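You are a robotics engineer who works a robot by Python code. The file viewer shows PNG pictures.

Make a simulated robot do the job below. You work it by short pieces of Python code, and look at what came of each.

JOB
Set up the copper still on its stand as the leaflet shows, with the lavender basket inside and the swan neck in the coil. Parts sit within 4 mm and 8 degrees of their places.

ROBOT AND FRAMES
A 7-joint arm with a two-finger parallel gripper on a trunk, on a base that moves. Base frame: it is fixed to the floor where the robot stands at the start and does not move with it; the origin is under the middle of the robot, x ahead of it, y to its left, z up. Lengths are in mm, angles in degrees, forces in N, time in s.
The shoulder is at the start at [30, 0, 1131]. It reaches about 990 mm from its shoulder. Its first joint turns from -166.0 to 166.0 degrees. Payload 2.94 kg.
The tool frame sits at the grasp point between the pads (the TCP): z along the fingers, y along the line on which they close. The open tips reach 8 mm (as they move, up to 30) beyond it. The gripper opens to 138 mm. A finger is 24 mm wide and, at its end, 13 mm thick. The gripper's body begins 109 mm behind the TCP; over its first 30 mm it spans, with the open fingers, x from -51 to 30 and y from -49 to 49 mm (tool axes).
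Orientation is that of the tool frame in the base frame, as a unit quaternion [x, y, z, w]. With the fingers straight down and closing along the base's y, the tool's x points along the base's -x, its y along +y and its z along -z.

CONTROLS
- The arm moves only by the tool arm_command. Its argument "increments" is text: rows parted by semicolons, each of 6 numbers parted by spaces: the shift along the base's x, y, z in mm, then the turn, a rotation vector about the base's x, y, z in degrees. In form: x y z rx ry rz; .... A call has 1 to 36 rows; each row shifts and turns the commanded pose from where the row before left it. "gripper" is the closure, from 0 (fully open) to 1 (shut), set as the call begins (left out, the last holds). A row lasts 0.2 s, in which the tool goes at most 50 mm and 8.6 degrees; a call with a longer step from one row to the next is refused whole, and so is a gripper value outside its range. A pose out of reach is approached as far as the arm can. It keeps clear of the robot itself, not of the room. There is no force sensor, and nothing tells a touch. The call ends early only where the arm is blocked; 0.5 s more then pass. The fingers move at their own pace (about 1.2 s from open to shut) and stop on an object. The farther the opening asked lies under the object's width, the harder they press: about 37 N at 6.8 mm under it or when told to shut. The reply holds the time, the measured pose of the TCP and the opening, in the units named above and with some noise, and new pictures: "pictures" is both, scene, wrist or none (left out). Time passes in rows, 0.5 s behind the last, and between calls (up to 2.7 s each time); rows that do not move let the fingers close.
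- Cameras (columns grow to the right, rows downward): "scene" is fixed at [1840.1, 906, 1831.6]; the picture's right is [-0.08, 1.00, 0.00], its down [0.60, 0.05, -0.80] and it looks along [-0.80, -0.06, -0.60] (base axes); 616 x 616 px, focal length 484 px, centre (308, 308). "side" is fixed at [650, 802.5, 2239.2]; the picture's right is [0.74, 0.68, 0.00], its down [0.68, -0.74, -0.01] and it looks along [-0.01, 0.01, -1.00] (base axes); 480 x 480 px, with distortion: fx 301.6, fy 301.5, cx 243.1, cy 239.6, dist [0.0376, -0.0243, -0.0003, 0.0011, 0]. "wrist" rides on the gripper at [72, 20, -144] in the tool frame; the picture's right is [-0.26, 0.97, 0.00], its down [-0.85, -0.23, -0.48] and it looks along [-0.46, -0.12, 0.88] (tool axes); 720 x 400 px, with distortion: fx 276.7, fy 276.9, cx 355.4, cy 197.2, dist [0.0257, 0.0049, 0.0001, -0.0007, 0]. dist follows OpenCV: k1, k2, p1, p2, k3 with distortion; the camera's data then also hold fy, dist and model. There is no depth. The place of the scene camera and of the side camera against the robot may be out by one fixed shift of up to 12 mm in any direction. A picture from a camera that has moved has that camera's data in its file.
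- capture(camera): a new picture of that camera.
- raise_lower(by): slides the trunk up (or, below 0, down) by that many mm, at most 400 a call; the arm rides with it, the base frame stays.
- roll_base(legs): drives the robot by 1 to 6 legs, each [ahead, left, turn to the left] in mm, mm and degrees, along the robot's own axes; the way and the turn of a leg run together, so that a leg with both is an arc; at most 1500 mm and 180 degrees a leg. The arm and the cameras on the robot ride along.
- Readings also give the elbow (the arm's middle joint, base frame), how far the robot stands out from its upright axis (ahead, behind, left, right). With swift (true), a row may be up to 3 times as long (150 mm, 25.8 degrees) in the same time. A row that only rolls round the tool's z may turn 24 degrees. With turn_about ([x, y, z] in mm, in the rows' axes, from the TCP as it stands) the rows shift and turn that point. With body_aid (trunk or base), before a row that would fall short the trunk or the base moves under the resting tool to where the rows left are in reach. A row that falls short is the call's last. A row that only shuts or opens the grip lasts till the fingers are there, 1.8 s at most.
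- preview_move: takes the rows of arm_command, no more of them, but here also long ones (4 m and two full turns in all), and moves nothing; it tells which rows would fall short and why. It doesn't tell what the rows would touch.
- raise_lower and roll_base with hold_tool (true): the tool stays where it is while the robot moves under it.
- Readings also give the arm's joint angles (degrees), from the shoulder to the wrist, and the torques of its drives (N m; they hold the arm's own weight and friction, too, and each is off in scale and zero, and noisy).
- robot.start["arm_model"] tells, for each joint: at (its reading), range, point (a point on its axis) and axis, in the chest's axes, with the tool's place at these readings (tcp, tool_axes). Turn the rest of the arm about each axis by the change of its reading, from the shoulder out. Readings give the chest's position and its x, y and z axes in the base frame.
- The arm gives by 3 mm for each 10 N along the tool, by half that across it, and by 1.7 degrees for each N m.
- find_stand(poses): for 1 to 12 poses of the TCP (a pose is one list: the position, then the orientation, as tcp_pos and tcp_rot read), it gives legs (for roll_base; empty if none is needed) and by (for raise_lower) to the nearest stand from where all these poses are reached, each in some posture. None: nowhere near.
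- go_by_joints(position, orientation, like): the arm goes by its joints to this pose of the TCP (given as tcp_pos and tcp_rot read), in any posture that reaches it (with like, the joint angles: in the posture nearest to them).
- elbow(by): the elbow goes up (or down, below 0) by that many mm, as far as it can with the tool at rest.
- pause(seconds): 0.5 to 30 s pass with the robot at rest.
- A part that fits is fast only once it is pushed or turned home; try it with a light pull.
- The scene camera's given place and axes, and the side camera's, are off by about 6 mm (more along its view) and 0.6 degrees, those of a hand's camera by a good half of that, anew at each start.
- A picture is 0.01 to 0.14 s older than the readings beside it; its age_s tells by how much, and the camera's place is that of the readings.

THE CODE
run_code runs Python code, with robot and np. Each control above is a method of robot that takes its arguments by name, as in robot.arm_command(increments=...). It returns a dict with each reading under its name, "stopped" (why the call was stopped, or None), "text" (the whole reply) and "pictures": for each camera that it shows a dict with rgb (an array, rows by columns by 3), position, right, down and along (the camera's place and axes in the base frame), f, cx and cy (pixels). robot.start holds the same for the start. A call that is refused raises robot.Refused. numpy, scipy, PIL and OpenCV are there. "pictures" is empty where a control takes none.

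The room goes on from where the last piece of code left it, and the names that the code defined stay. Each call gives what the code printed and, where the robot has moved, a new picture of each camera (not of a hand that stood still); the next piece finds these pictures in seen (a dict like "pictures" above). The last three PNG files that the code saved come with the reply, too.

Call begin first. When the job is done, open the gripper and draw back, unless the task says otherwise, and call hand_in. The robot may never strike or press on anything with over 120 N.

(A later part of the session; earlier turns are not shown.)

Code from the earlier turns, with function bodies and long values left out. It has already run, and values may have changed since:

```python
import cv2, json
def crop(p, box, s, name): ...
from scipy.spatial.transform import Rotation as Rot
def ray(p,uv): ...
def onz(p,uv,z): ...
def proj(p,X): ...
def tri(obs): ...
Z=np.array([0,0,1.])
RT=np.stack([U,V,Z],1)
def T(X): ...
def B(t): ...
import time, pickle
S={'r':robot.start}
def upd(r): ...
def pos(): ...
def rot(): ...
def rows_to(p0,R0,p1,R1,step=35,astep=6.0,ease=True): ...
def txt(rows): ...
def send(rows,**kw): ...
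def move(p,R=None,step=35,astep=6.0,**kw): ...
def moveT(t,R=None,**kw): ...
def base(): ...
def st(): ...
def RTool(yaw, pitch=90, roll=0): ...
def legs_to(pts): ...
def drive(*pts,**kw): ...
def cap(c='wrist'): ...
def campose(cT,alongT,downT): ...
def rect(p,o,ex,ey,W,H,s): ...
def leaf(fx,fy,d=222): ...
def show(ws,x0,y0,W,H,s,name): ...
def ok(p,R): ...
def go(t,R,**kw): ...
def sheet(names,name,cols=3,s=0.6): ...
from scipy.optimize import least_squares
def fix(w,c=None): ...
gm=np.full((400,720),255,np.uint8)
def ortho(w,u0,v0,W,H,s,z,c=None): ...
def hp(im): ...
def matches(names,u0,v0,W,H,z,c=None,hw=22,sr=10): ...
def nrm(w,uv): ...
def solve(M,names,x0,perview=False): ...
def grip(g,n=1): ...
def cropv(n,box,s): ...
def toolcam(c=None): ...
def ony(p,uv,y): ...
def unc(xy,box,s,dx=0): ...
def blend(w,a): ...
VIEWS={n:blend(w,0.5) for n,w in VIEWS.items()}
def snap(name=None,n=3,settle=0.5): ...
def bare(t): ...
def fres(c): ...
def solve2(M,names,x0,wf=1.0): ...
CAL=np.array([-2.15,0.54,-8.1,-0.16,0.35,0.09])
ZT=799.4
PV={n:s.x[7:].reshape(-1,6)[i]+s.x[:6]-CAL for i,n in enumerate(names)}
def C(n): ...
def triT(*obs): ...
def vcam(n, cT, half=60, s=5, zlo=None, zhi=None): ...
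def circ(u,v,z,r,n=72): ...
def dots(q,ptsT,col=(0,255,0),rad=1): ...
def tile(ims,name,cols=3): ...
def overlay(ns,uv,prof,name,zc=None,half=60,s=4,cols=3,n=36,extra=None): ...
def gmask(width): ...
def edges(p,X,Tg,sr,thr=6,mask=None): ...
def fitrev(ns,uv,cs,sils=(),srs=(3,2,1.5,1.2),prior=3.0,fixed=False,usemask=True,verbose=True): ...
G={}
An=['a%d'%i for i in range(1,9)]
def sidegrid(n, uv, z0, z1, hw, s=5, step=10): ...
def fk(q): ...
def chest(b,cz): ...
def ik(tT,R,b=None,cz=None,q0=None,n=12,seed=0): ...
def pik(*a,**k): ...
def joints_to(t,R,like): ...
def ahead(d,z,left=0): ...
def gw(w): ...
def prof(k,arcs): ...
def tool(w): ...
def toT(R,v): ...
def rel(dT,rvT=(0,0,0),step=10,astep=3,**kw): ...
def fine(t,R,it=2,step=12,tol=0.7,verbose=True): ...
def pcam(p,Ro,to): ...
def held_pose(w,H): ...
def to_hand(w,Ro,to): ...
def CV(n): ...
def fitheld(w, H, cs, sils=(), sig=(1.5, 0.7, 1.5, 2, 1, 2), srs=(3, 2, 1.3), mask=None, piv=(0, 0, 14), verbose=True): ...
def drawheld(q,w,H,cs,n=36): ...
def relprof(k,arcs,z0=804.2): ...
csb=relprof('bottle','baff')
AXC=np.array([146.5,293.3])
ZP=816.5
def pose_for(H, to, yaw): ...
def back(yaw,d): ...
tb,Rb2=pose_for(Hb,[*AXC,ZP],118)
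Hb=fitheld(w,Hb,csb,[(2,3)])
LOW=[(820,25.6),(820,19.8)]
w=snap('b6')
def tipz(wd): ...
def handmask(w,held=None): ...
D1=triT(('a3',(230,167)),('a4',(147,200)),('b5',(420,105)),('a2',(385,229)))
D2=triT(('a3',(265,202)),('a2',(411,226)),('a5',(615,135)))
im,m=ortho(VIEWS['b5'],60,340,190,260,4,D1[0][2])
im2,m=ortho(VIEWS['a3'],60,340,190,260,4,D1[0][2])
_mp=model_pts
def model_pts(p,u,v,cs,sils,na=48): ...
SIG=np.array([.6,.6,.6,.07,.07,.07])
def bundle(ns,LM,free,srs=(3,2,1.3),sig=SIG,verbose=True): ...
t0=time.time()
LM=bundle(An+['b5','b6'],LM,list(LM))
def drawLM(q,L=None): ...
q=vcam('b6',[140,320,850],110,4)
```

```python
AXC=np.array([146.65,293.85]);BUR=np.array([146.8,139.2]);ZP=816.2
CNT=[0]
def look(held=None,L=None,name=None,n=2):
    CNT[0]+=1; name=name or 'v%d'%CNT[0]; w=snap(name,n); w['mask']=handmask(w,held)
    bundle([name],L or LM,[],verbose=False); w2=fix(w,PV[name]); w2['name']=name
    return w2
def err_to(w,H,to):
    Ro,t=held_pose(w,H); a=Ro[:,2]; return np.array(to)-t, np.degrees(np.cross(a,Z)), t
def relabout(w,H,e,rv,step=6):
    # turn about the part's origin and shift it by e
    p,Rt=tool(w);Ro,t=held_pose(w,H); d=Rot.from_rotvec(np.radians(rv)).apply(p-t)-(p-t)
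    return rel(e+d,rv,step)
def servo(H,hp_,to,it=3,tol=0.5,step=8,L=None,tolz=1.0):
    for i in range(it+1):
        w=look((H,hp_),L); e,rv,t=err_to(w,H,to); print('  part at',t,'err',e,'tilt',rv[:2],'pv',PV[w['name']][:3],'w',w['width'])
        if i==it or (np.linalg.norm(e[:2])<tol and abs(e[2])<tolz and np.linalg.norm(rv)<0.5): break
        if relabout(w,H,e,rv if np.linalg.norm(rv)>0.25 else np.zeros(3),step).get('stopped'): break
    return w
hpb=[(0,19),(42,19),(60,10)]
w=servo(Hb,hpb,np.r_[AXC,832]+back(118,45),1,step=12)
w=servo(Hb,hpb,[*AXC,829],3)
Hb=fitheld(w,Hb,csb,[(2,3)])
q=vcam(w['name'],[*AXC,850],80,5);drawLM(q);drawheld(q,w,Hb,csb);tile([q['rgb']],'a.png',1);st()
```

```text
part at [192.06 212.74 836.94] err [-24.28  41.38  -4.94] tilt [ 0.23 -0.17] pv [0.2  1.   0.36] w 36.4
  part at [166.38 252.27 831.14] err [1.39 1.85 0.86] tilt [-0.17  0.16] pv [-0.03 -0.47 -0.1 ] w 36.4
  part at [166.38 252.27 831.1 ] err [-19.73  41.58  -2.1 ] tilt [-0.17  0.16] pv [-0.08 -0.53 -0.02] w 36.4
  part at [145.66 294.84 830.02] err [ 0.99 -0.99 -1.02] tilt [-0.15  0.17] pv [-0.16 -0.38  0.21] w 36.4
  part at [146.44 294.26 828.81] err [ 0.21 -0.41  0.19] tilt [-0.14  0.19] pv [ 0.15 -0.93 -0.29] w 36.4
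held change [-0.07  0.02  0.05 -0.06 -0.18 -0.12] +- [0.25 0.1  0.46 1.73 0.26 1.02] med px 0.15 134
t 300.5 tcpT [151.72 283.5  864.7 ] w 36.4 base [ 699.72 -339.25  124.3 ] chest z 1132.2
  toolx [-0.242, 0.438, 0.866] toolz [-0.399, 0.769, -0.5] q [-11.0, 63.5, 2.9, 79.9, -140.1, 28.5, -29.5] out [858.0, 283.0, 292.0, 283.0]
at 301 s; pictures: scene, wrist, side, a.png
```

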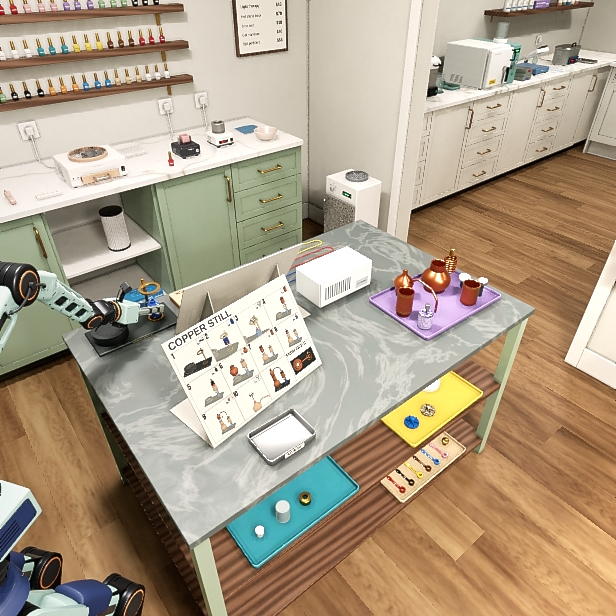

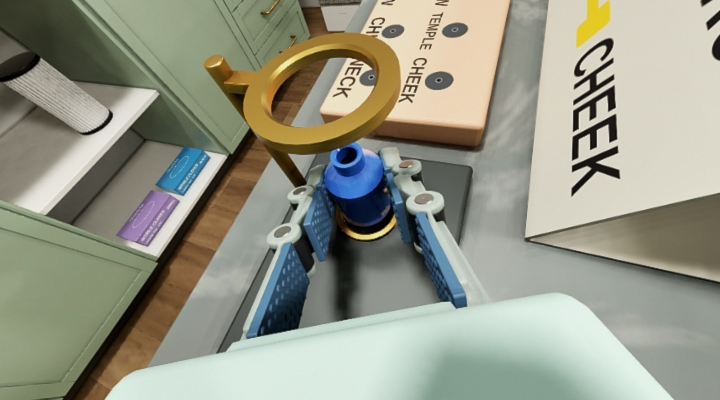

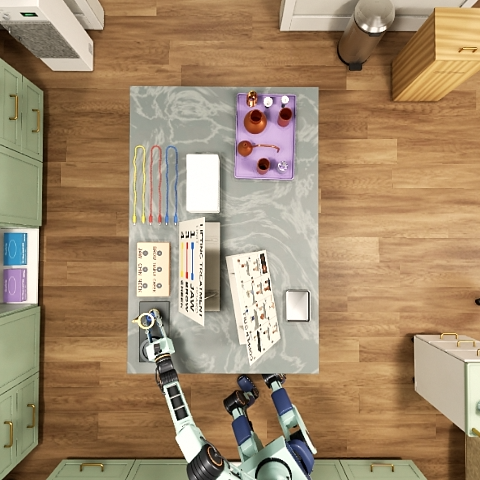

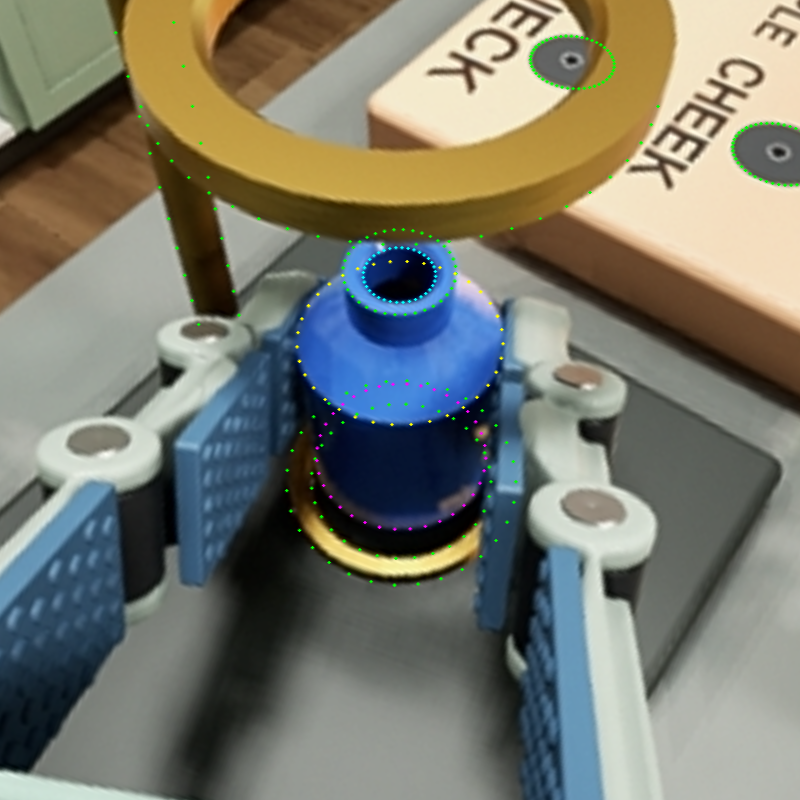

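```python
def down(H,hp_,axis,steps,L=None,corr=True):
    for dz in steps:
        w=look((H,hp_),L); e,rv,t=err_to(w,H,[*axis,0]); print('  part at',t,'err',e[:2],'tilt',rv[:2],'tq',S['r']['joint torques'],'w',w['width'])
        if dz is None: break
        c=np.clip(e[:2],-1,1)*0.8 if corr else np.zeros(2)
        if rel([c[0],c[1],-dz],step=2.5).get('stopped'): break
    return w
w=down(Hb,hpb,AXC,[5,4,2.5,1.5,1,None])
H2=fitheld(w,Hb,csb,[(2,3)])
q=vcam(w['name'],[*AXC,850],60,6);drawLM(q);drawheld(q,w,Hb,csb);tile([q['rgb']],'a.png',1)
```

```text
part at [146.55 294.24 828.81] err [ 0.1  -0.39] tilt [-0.05  0.38] tq [0.31, -19.94, -0.24, -6.17, -0.52, 1.95, -0.03] w 36.4
  part at [146.6  294.1  823.57] err [ 0.05 -0.25] tilt [-0.04  0.36] tq [0.43, -20.22, -0.17, -6.08, -0.52, 1.95, -0.04] w 36.4
  part at [147.66 293.54 819.32] err [-1.01  0.31] tilt [-0.03  0.37] tq [0.36, -19.98, -0.07, -6.09, -0.51, 1.97, -0.05] w 36.4
  part at [146.58 293.21 817.68] err [0.07 0.64] tilt [-0.03  0.37] tq [0.51, -20.05, -0.01, -6.14, -0.54, 1.94, -0.02] w 36.4
  part at [145.7  294.06 817.02] err [ 0.95 -0.21] tilt [-0.13  0.23] tq [0.2, -17.88, 0.43, -4.85, -0.37, 1.05, -0.07] w 36.4
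  part at [146.14 293.68 816.99] err [0.51 0.17] tilt [-0.15  0.15] tq [0.5, -17.19, -0.02, -4.34, -0.24, 0.87, -0.1] w 36.4
held change [-0.22 -0.14 -0.36  0.14 -1.13  0.19] +- [0.22 0.09 0.42 1.74 0.29 1.  ] med px 0.17 139
at 307 s; pictures: scene, wrist, side, a.png
```

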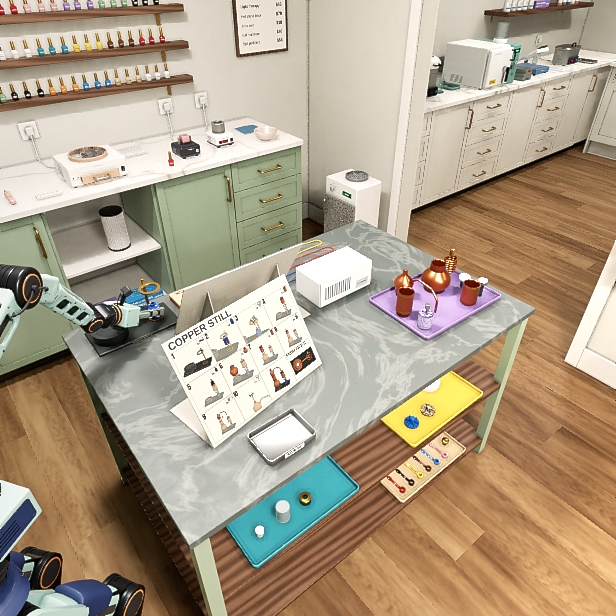

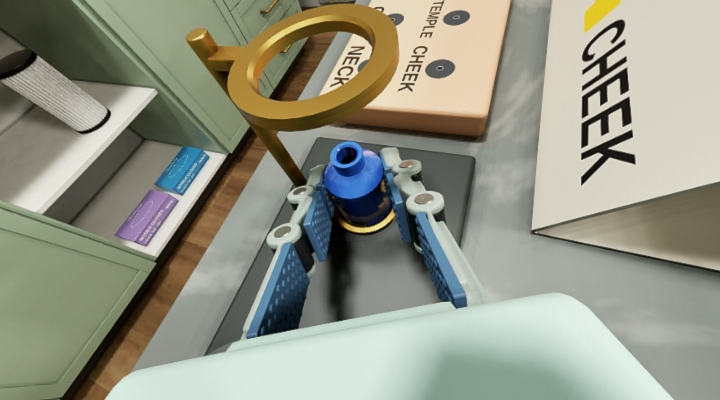

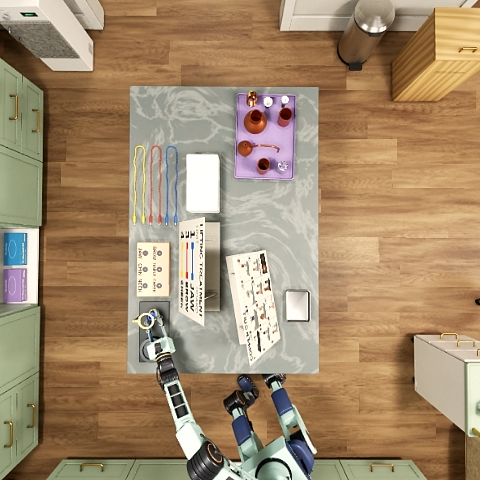

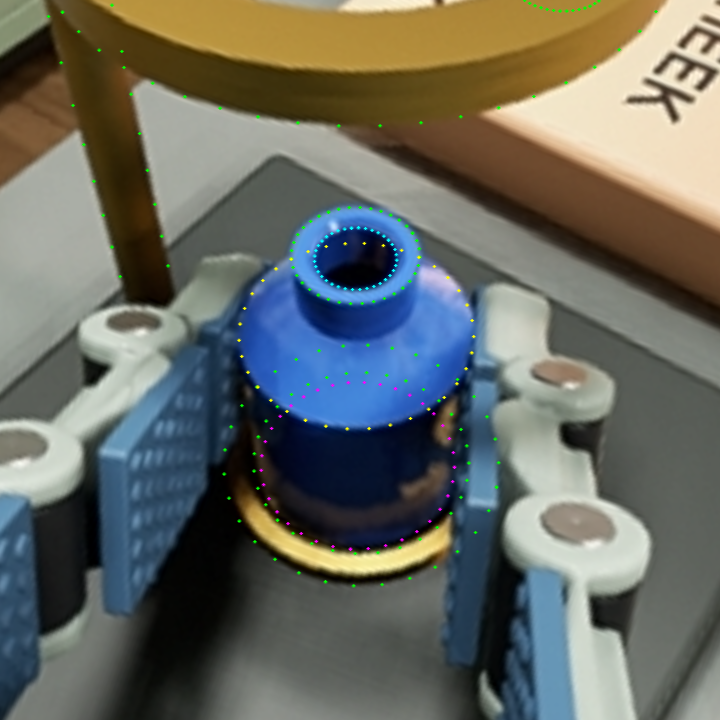

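```python
rel([0,0,0.6]); grip(gw(43)); grip(gw(54)); print(S['r']['joint torques'])
w=look(); n1=w['name']
rel(back(118,35)+[0,0,8],step=8); w=look(); n2=w['name']
rel(back(118,45)+[0,0,25],step=12); w=look(); n3=w['name']
G['bottle_s']=fitrev([n1,n2,n3],AXC,[(z+817,r,a) for z,r,a in csb[:3]])
overlay([n1,n2,n3],*G['bottle_s'],'a.png',zc=855,half=55,s=4.2)
```

```text
[0.44, -19.66, 0.04, -6.04, -0.49, 1.86, -0.04]
uv [146.05 294.36] z,r [[875.9, 9.5], [874.8, 6.2], [857.8, 19.0]] med px 0.08
at 313 s; pictures: scene, wrist, side, a.png
```

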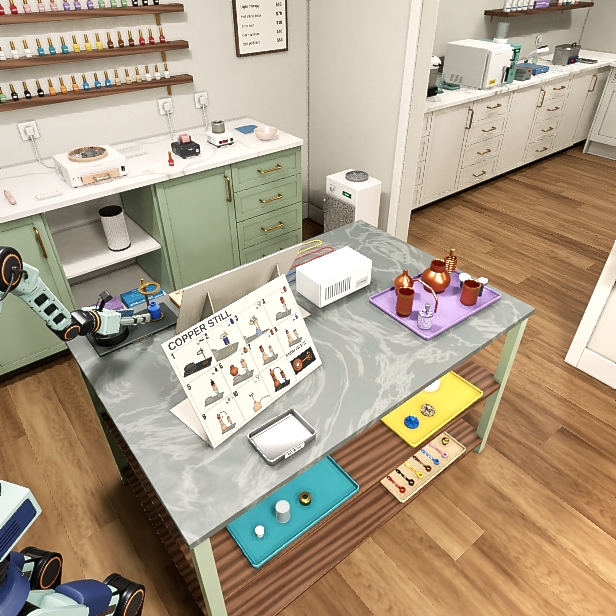

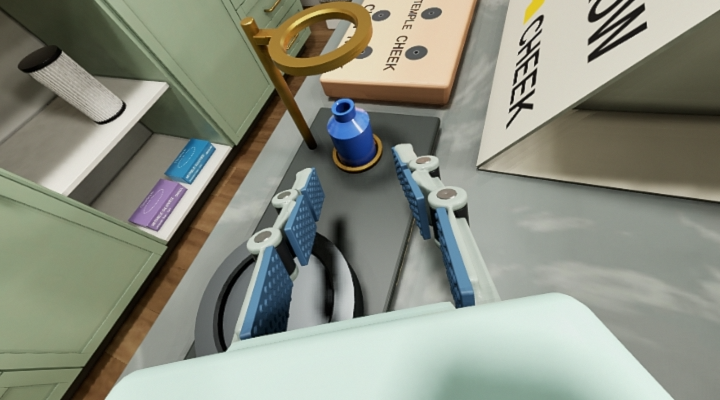

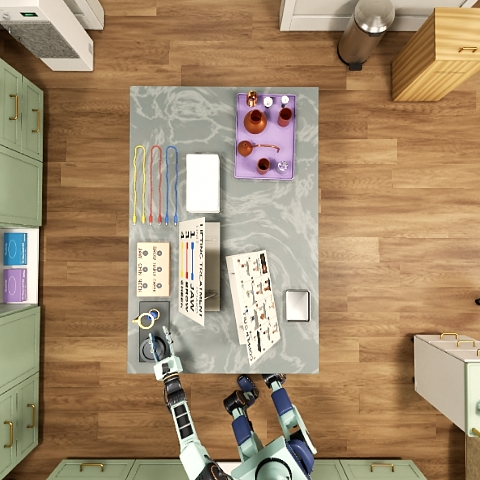

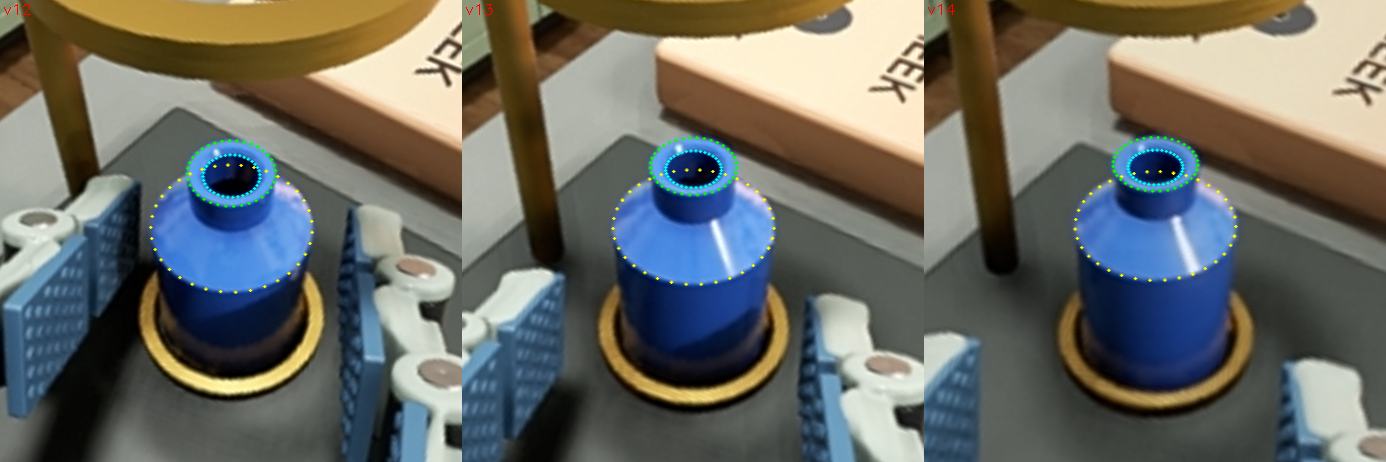

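```python
LM['bottle']=[146.05,294.36,[(875.9,9.5,'b'),(874.8,6.2,'a'),(857.8,19,'f')],[]]
print('table far edge',T(onz(C('s5'),(200,80),ZT)),T(onz(C('s5'),(450,8),ZT)), T(onz(C('t6'),(100,113),ZT)))
p=T(pos()); go([p[0]+10,p[1]-20,1200],rot())
go([350,130,1220],RTool(95,30,180)); st()
Rf=RTool(270,8,180)
pik([673.6,1300,836],Rf,b=(1250,1450,180)); pik([673.6,1400,1050],Rf,b=(1250,1450,180))
pik([159,278,900],RTool(128,8,180),b=(0,-360,60));pik([200,200,1050],RTool(128,8,180),b=(0,-360,60))
```

```text
table far edge [ 459.87 1408.9   799.4 ] [ 741.92 1378.    799.4 ] [ 347.95 1389.09  799.4 ]
move err [-0.92  1.49  3.6 ]
t 317.6 tcpT [ 349.66  128.28 1216.4 ] w 54.6 base [ 699.72 -339.25  124.3 ] chest z 1132.5
  toolx [-0.054, 0.497, 0.866] toolz [-0.074, 0.863, -0.5] q [-28.1, 2.8, -6.3, 115.9, -74.9, 44.2, -79.0] out [630.0, 283.0, 292.0, 283.0]
  cost 0.04 [22. 81. 16. 71. 61. 79. 32.] elbow [ 883. 1578. 1156.]
  cost 0.14 [  21.   81.   13.   72. -116.  -81. -149.] elbow [ 880. 1570. 1159.]
  cost 0.16 [   7.   80.   -8.   72.  -97.  -94. -153.] elbow [ 863. 1499. 1162.]
  cost 0.45 [  51.  112.   77.   71.  163.  -63. -106.] elbow [ 984. 1685.  992.]
  cost 0.05 [37. 58. 25. 79. 53. 88. 49.] elbow [ 955. 1633. 1296.]
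  cost 0.12 [  33.   57.   19.   79. -123.  -91. -133.] elbow [ 948. 1617. 1302.]
  cost 0.14 [  44.   62.   36.   79. -136.  -82. -127.] elbow [ 968. 1664. 1280.]
  cost 0.44 [ 61.  98.  93.  79. 163. -72. -86.] elbow [1017. 1745. 1084.]
  cost 0.02 [19. 67. 14. 92. 91. 67. 21.] elbow [ 268. -100. 1243.]
  cost 0.13 [   4.   66.   -5.   92.  -77.  -81. -157.] elbow [ 210.  -52. 1249.]
  cost 0.18 [  44.   83.   51.   92. -125.  -39. -148.] elbow [ 353. -208. 1157.]
  cost 0.20 [ -19.   74.  -36.   92.  -54. -102. -147.] elbow [ 103.    9. 1205.]
  cost 0.40 [ 57. 113.  82.  92. 152. -30. -89.] elbow [ 343. -282.  990.]
  cost 0.02 [ 29.  44.  14. 107.  84.  73.  31.] elbow [ 245. -186. 1369.]
  cost 0.10 [  20.   43.    3.  107.  -91.  -79. -149.] elbow [ 221. -159. 1373.]
  cost 0.13 [   6.   44.  -15.  107.  -84.  -89. -149.] elbow [ 182. -117. 1369.]
  cost 0.15 [ 68.  80.  76. 107.  17.  31.  72.] elbow [ 373. -351. 1184.]
  cost 0.16 [  60.   63.   58.  107. -128.  -43. -135.] elbow [ 344. -306. 1280.]
  cost 0.18 [ 69.  88.  82. 107.  -1.  30.  86.] elbow [ 376. -360. 1141.]
  cost 0.36 [ 70. 101.  92. 107. 148. -34. -69.] elbow [ 369. -363. 1064.]
at 318 s; pictures: scene, wrist, side
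```

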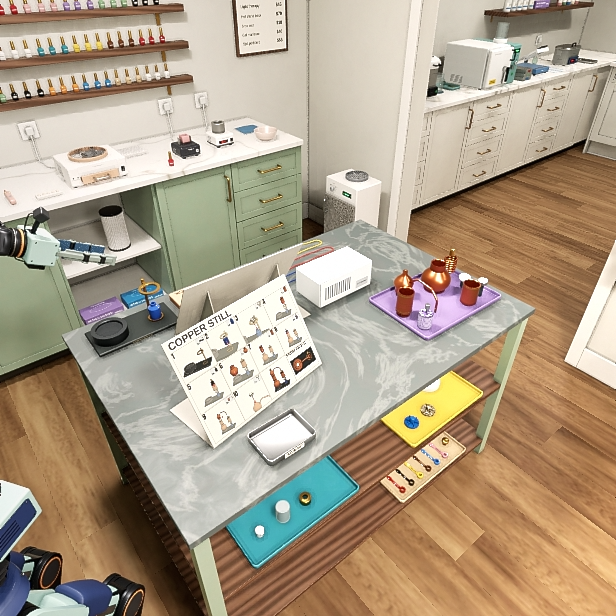

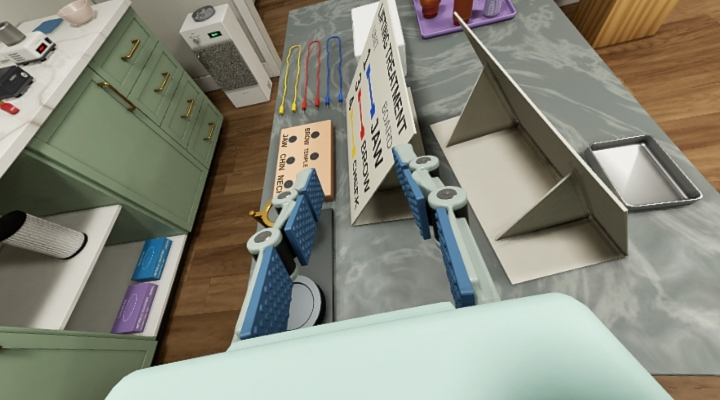

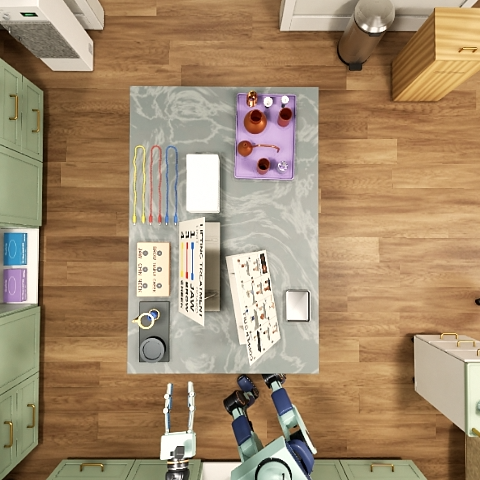

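```python
def to_tray(v,u=1260):
    drive((912,-420,90),(1320,0,180),(1290,min(v,800),180))
    if v>800: drive((u,v,180))
to_tray(1450,1250)
try:
    joints_to([720,1400,1200],Rf,[37,45,25,79,53,88,49])
except robot.Refused as e: print(e)
st()
```

```text
base [ 909.9 -420.9   90.4] want (912, -420, 90)
base [1320.7   -5.1  178.9] want (1320, 0, 180)
base [1279.36  809.49 -178.7 ] want (1290, 800, 180)
base [1252.89 1446.9   179.9 ] want (1250, 1450, 180)
t 344.7 tcpT [ 719.73 1399.95 1201.2 ] w 54.1 base [1252.89 1446.9   179.9 ] chest z 1131.3
  toolx [-0.002, -0.143, 0.99] toolz [0.001, -0.99, -0.143] q [41.4, 38.5, 25.9, 87.6, 58.9, 94.7, 57.1] out [582.0, 283.0, 292.0, 283.0]
at 345 s; pictures: scene, wrist, side
```

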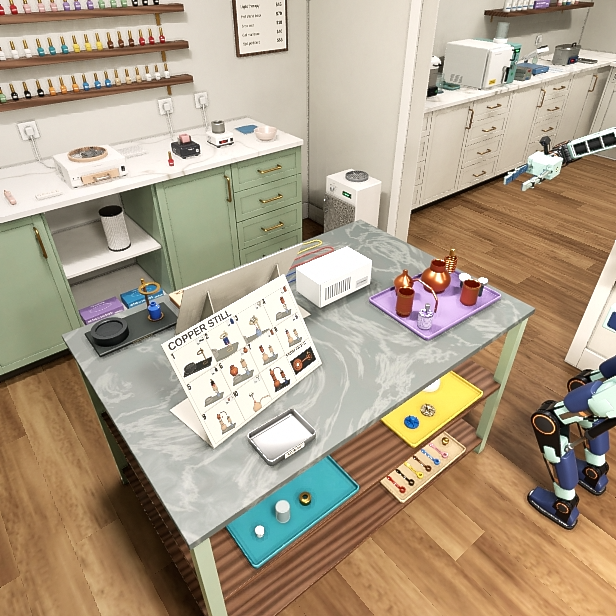

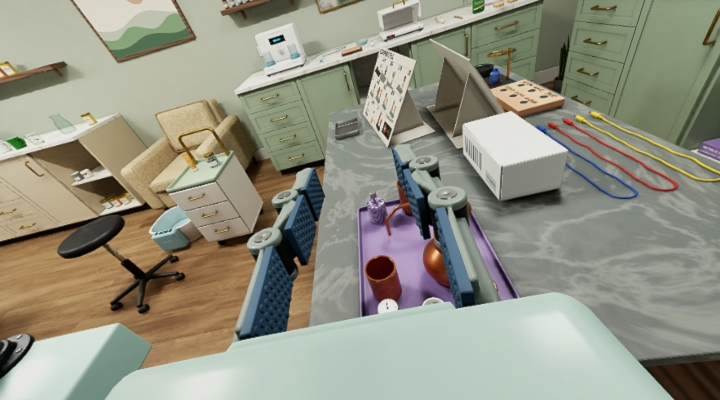

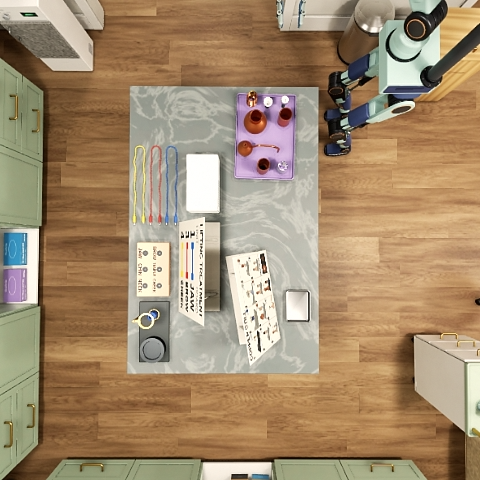

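```python
LT={'funnel':[*G['funnel'][0],[(847.5,20.2,'b'),(839.1,19.9,None),(803.9,11,'f'),(823,11,None)],[(0,1),(2,3)]],
    'thermo':[*G['thermo'][0],[(869.5,17,'b'),(857.4,17.9,'f'),(803.7,7.9,'f'),(845,7.7,None)],[(2,3)]],
    'coil':[*G['coil'][0],[(924.7,9.3,'b'),(902.4,9.2,'f'),(803.7,8.8,'f'),(826,8.6,None)],[(0,1),(2,3)]],
    'pot':[*G['pot'][0],[(912.9,24.4,'a'),(887.7,27.8,None),(911,27.6,None)],[(1,2)]],
    'bucket':[*G['bucket'][0],[(885.9,26.1,'a'),(811.8,28.8,None),(884,28.6,None)],[(1,2)]]}
FU=G['funnel'][0]
tf=np.r_[FU,833.5]-toT(Rf,[0,0,19.5]);print(tf)
go(tf+[0,70,150],Rf); go(tf+[0,65,25],Rf,step=20); st()
w=look(L=LT); n1=w['name']; print(PV[n1])
q=vcam(n1,[*FU,850],110,4);drawLM(q,LT);tile([q['rgb']],'a.png',1)
```

```text
[ 673.64 1299.14  836.21]
move err [-1.28 -1.52  2.61]
t 349.9 tcpT [ 672.89 1364.68  862.8 ] w 54.2 base [1252.89 1446.9   179.9 ] chest z 1131.3
  toolx [-0.003, -0.138, 0.99] toolz [0.003, -0.99, -0.138] q [30.2, 80.2, 19.9, 67.9, 52.2, 83.2, 38.0] out [633.0, 283.0, 292.0, 283.0]
[ 0.61  0.28 -0.65  0.03  0.1  -0.01]
at 350 s; pictures: scene, wrist, side, a.png
```

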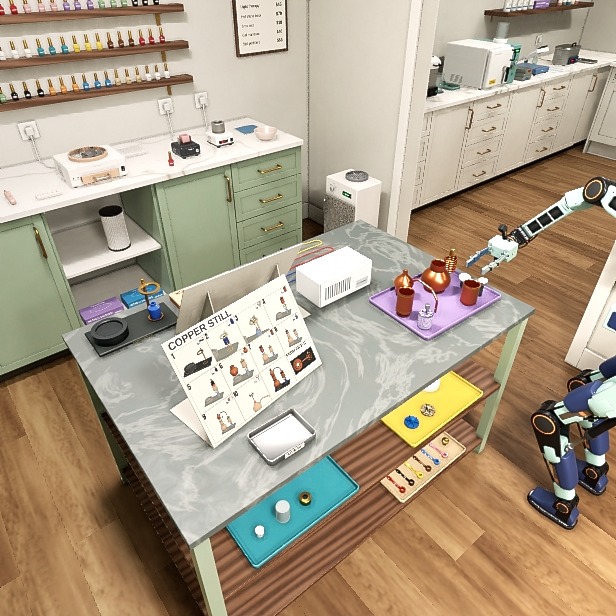

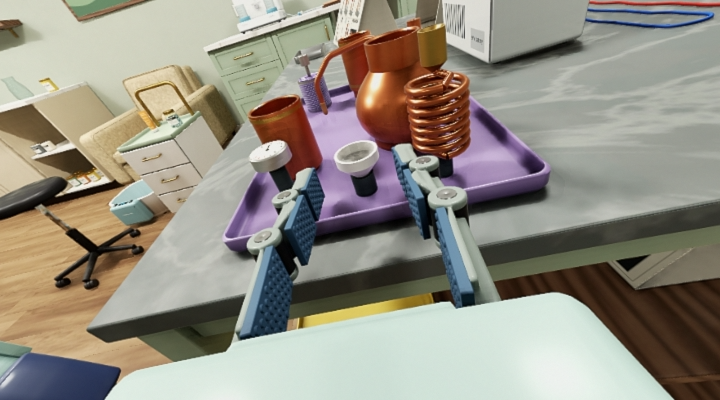

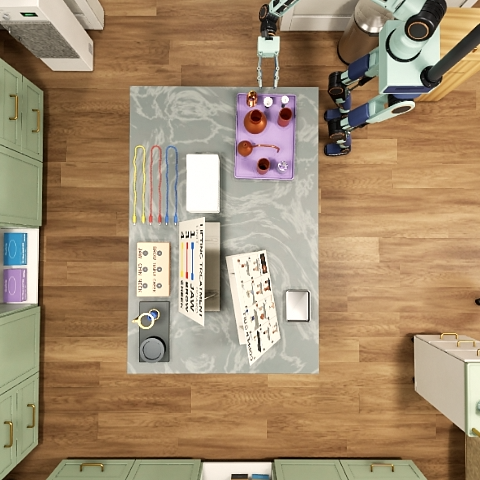

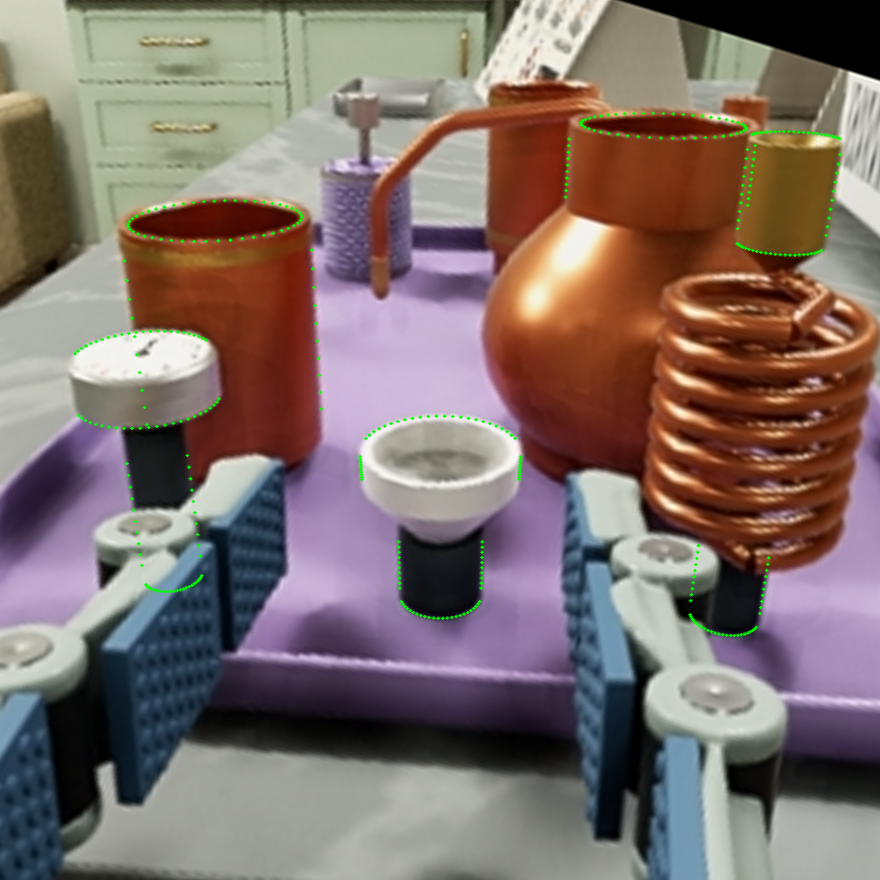

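```python
def servo_tool(t,R,L,it=2,tol=0.6,step=8):
    for i in range(it+1):
        w=look(None,L); p,Rt=tool(w); e=np.array(t)-p; rv=RT.T@np.degrees((R*Rt.inv()).as_rotvec())
        print('  tool at',p,'err',e,rv,'pv',PV[w['name']][:3],'tq',S['r']['joint torques'])
        if i==it or (np.linalg.norm(e)<tol and np.linalg.norm(rv)<0.35): break
        if rel(e,rv if np.linalg.norm(rv)>0.2 else np.zeros(3),step).get('stopped'): break
    return w
servo_tool(tf+[0,35,6],Rf,LT,1)
w=servo_tool(tf,Rf,LT,3)
csf=[(847.5-804.2,20.2,'a'),(839.1-804.2,20,'f'),(847.5-804.2,17,'a')]
Hf0=to_hand(w,np.eye(3),[*FU,804.2]);print(Hf0[1])
q=vcam(w['name'],[*FU,835],55,7);drawheld(q,w,Hf0,csf);tile([q['rgb']],'a.png',1);nf0=w['name']
```

```text
tool at [ 671.74 1365.13  863.63] err [  1.9  -30.98 -21.42] [-0.03  0.12 -0.11] pv [ 0.64  0.24 -0.54] tq [0.37, -17.98, 6.55, -3.43, 1.26, 1.85, -0.03]
  tool at [ 673.64 1332.55  840.59] err [0.   1.6  1.62] [-0.06  0.15 -0.11] pv [-0.32  0.74  0.09] tq [0.47, -18.08, 6.76, -3.07, 1.19, 1.89, -0.04]
  tool at [ 673.66 1332.56  840.62] err [ -0.02 -33.42  -4.4 ] [-0.1   0.16 -0.11] pv [-0.27  0.61  0.14] tq [0.43, -17.91, 6.83, -3.17, 1.2, 1.89, -0.03]
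  tool at [ 673.95 1299.94  836.54] err [-0.31 -0.8  -0.33] [-0.18  0.14 -0.06] pv [ 0.02 -0.33  0.17] tq [0.28, -17.82, 7.29, -2.97, 1.14, 1.9, -0.04]
  tool at [ 673.41 1298.88  836.48] err [ 0.23  0.26 -0.27] [ 0.01 -0.02  0.07] pv [ 0.03  0.59 -0.07] tq [0.41, -17.75, 7.3, -2.89, 1.17, 1.91, -0.03]
[-29.32  -0.26  23.35]
at 356 s; pictures: scene, wrist, side, a.png
```

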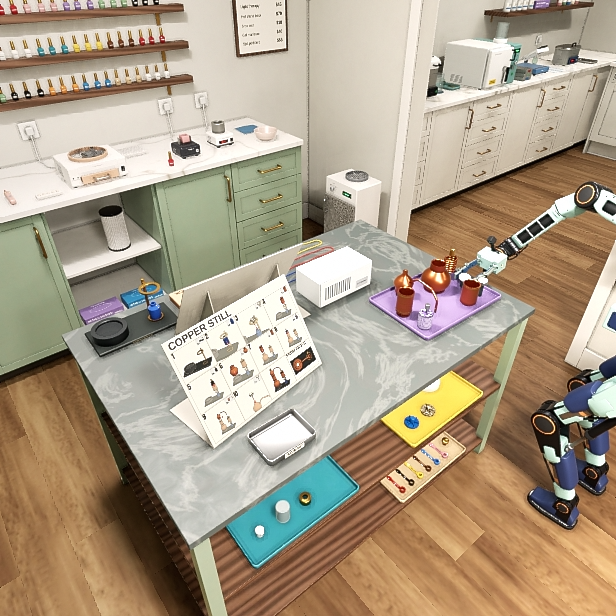

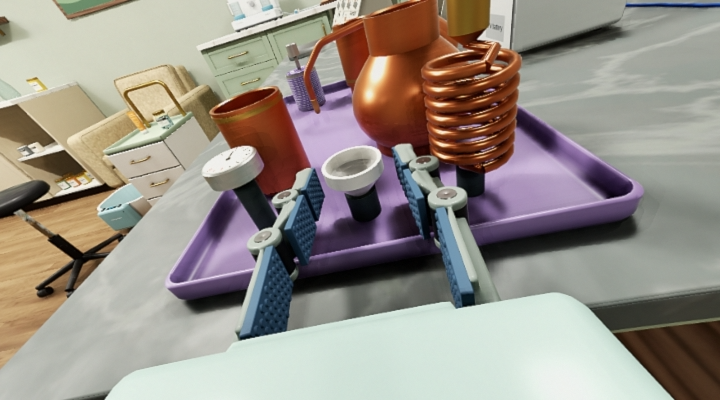

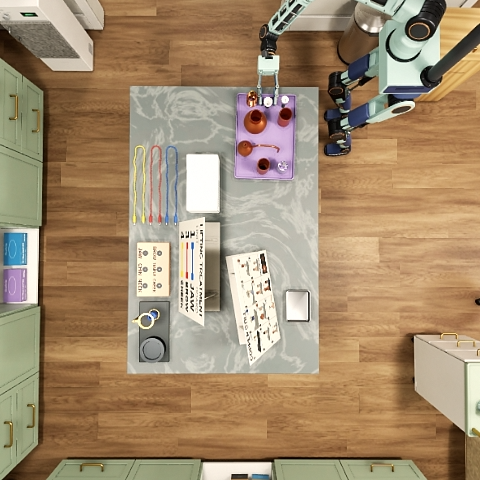

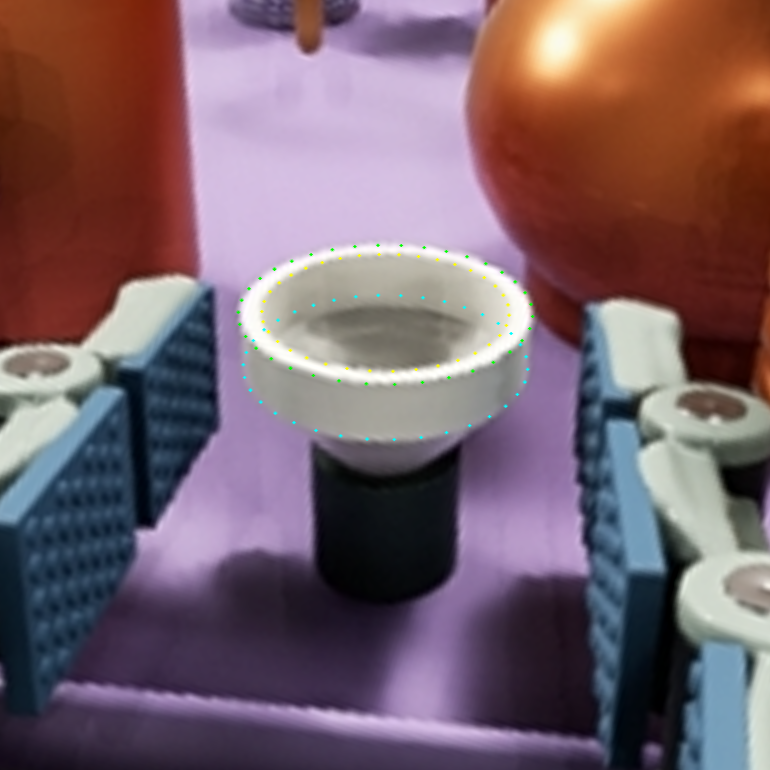

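```python
grip(gw(45));grip(gw(33.5));print(S['r']['width'],S['r']['joint torques'])
hpf=[(0,6),(18,6),(35,20.5),(43.5,20.5)]
LT2={k:v for k,v in LT.items() if k!='funnel'}
w=look((Hf0,hpf),LT2); Hf=fitheld(w,Hf0,csf[:2],piv=(8,0,19)); i1=vcam(w['name'],[*FU,835],45,7);drawheld(i1,w,Hf,csf[:2])
for dz in (4,10,12,14):
    rel([0,0,dz],step=3); print(S['r']['width'],S['r']['joint torques'])
w=look((Hf0,hpf),LT2); Hf=fitheld(w,Hf0,csf[:2],piv=(8,0,19)); Ro,to=held_pose(w,Hf);print(to,Ro[:,2]*57.3)
q=vcam(w['name'],to+[0,0,20],45,7);drawheld(q,w,Hf,csf[:2]+[(0,5),(17,5)]);tile([i1['rgb'],q['rgb']],'a.png',2)
```

```text
37.9 [0.42, -17.69, 7.24, -2.91, 1.13, 1.92, -0.03]
held change [-0.14  0.41  0.15 -0.01 -0.11 -0.42] +- [0.3  0.14 0.78 1.98 0.38 0.51] med px 0.20 71
37.9 [0.25, -17.55, 7.3, -3.12, 1.07, 2.01, 0.04]
37.9 [0.25, -17.72, 7.23, -3.13, 1.16, 1.97, -0.02]
37.9 [0.26, -17.5, 7.44, -3.22, 1.11, 2.04, 0.01]
37.9 [0.31, -17.49, 7.44, -3.27, 1.11, 2.04, 0.01]
held change [-0.18  0.37  0.3  -0.02 -0.07 -0.48] +- [0.3  0.14 0.79 1.98 0.37 0.5 ] med px 0.18 71
[ 673.33 1279.31  842.84] [ 0.51  0.09 57.3 ]
at 363 s; pictures: scene, wrist, side, a.png
```

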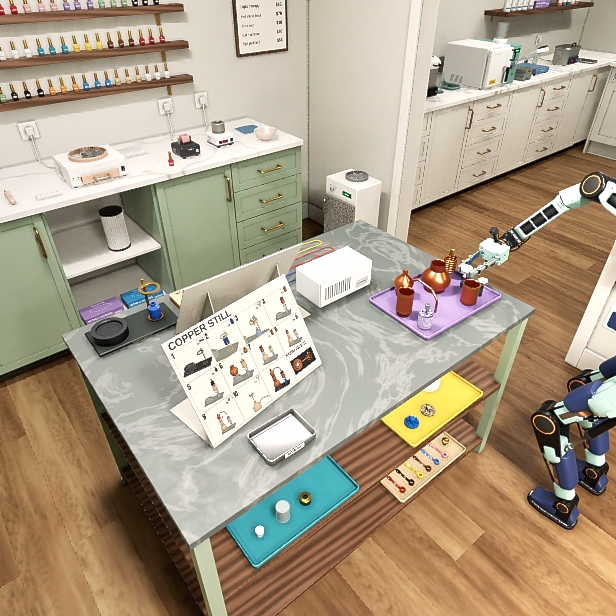

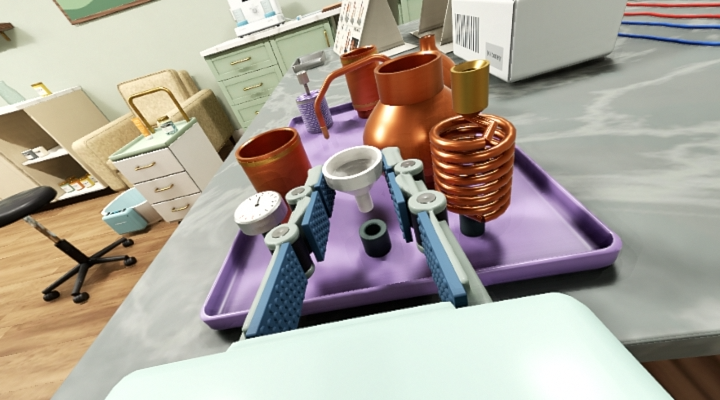

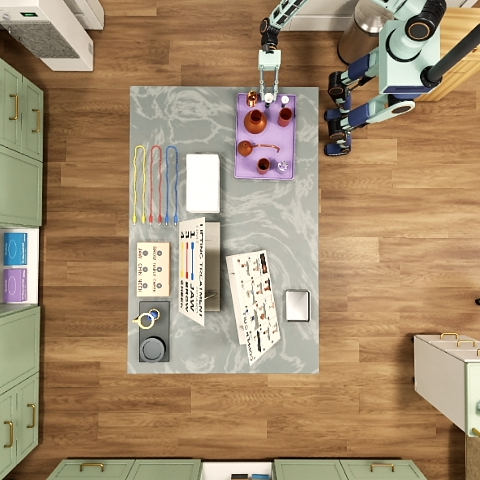

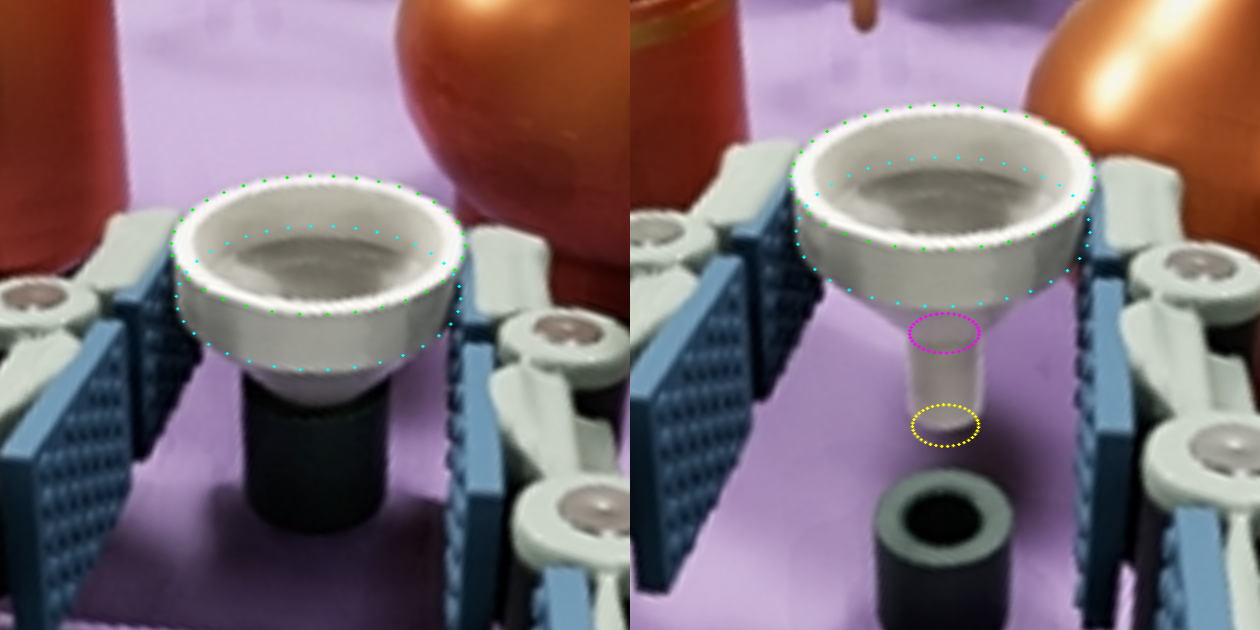

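```python
q=pcam(fix(w),*held_pose(w,Hf)); q['mask']=np.full((400,720),255,np.uint8)
r=fitrev([q],(0,0),[(43.3,20.2,'a'),(34.9,20,'f'),(4,5.6,None),(16,5.6,None)],[(2,3)],prior=0.3)
print(fitrev([w['name']],FU,[(823,11,'a'),(823,6.2,'a'),(803.9,11,'f')],usemask=False,prior=1))
rel([0,0,25],step=10); rel([0,50,40],step=15)
go([720,1400,1200],Rf); st()
def to_stand(b):
    if base()[1]>900: drive((1290,800,180))
    drive((1320,0,180),(912,-420,90),b)
to_stand((0,-370,65)); st()
```

```text
uv [-0.07 -0.07] z,r [[43.3, 20.1], [34.4, 20.0], [4.0, 5.6], [16.0, 4.5]] med px 0.11
uv [ 673.91 1278.36] z,r [[823.5, 11.1], [822.9, 6.5], [802.2, 11.0]] med px 0.11
(array([ 673.91, 1278.36]), [(np.float64(823.5272440180429), np.float64(11.078368431929897)), (np.float64(822.9131775682122), np.float64(6.4662584394580245)), (np.float64(802.1712503014578), np.float64(10.964648549760604))])
t 367.7 tcpT [ 720.7 1398.5 1201.4] w 37.9 base [1252.89 1446.9   179.9 ] chest z 1131.3
  toolx [0.001, -0.14, 0.99] toolz [-0.0, -0.99, -0.14] q [41.7, 38.3, 26.4, 87.9, 58.7, 94.5, 57.0] out [581.0, 283.0, 292.0, 283.0]
base [1289.    764.86  179.8 ] want (1290, 800, 180)
base [1321.3    -0.33  179.7 ] want (1320, 0, 180)
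base [ 925.04 -431.64   93.6 ] want (912, -420, 90)
base [  37.36 -386.63   66.2 ] want (0, -370, 65)
t 395.4 tcpT [ 206.13  121.63 1200.8 ] w 37.9 base [  37.36 -386.63   66.2 ] chest z 1131.6
  toolx [-0.128, 0.055, 0.99] toolz [-0.906, 0.399, -0.139] q [41.7, 38.3, 26.4, 87.9, 58.7, 94.5, 57.0] out [581.0, 283.0, 293.0, 283.0]
at 395 s; pictures: scene, wrist, side
```

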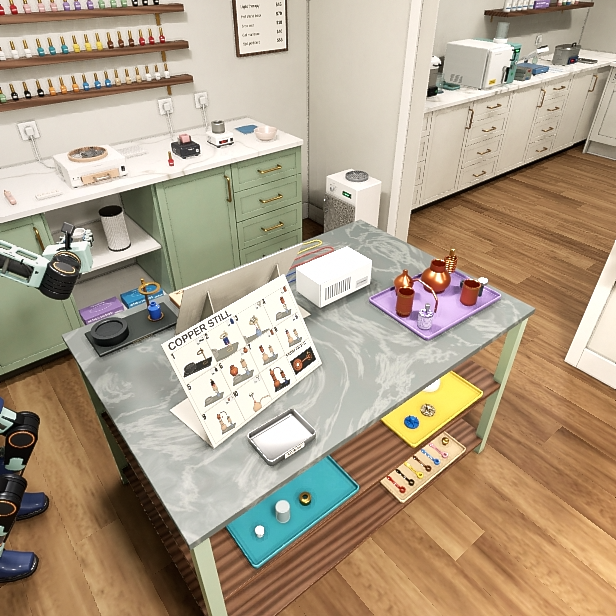

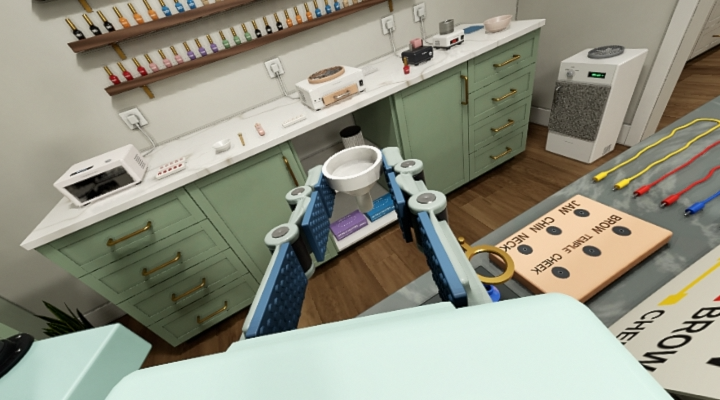

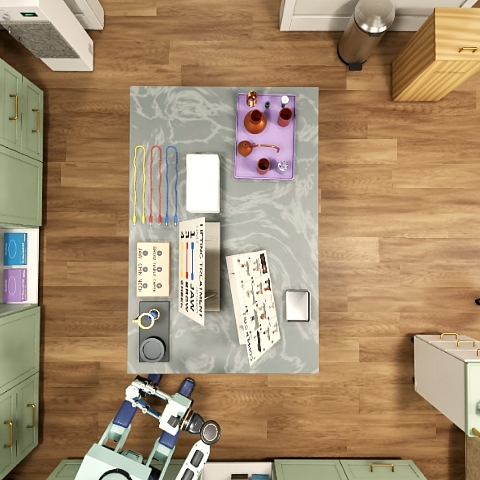

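```python
BT=np.array(LM['bottle'][:2]); YF=126
tf2,Rf2=pose_for(Hf,[*BT,878.5],YF); print(tf2)
go(tf2+back(YF,110)+[0,0,250],Rf2); go(tf2+back(YF,80)+[0,0,40],Rf2); st(); print(T(S['r']['elbow']))
w=servo(Hf,hpf,np.r_[BT,878.5]+back(YF,70),1)
csf=[(43.3,20.1,'a'),(34.5,20,'f'),(4,5.6,None),(14,5.6,None)]
H2=fitheld(w,Hf,csf,[(2,3)],piv=(8,0,19))
q=vcam(w['name'],np.r_[BT,890]+back(YF,35),80,5);drawLM(q);drawheld(q,w,Hf,csf);tile([q['rgb']],'a.png',1)
```

```text
[157.25 278.62 910.98]
move err [-2.85 -2.06  1.78]
t 399.8 tcpT [207.77 213.48 949.2 ] w 37.9 base [  37.36 -386.63   66.2 ] chest z 1131.6
  toolx [-0.073, 0.112, 0.991] toolz [-0.582, 0.802, -0.134] q [36.8, 59.8, 23.5, 102.8, 85.6, 61.9, 20.5] out [659.0, 283.0, 292.0, 283.0]
[ 326.52 -186.65 1283.9 ]
  part at [195.9  228.03 918.79] err [ -8.7    9.7  -40.29] tilt [-0.   -0.03] pv [-0.02 -0.18 -0.1 ] w 37.9
  part at [185.65 238.73 878.86] err [ 1.54 -1.   -0.36] tilt [0.01 0.02] pv [-0.3  -0.22  0.12] w 37.9
held change [ 0.22  0.12 -0.18  0.04  0.18  0.19] +- [0.28 0.12 0.69 1.98 0.33 0.34] med px 0.09 92
at 402 s; pictures: scene, wrist, side, a.png
```

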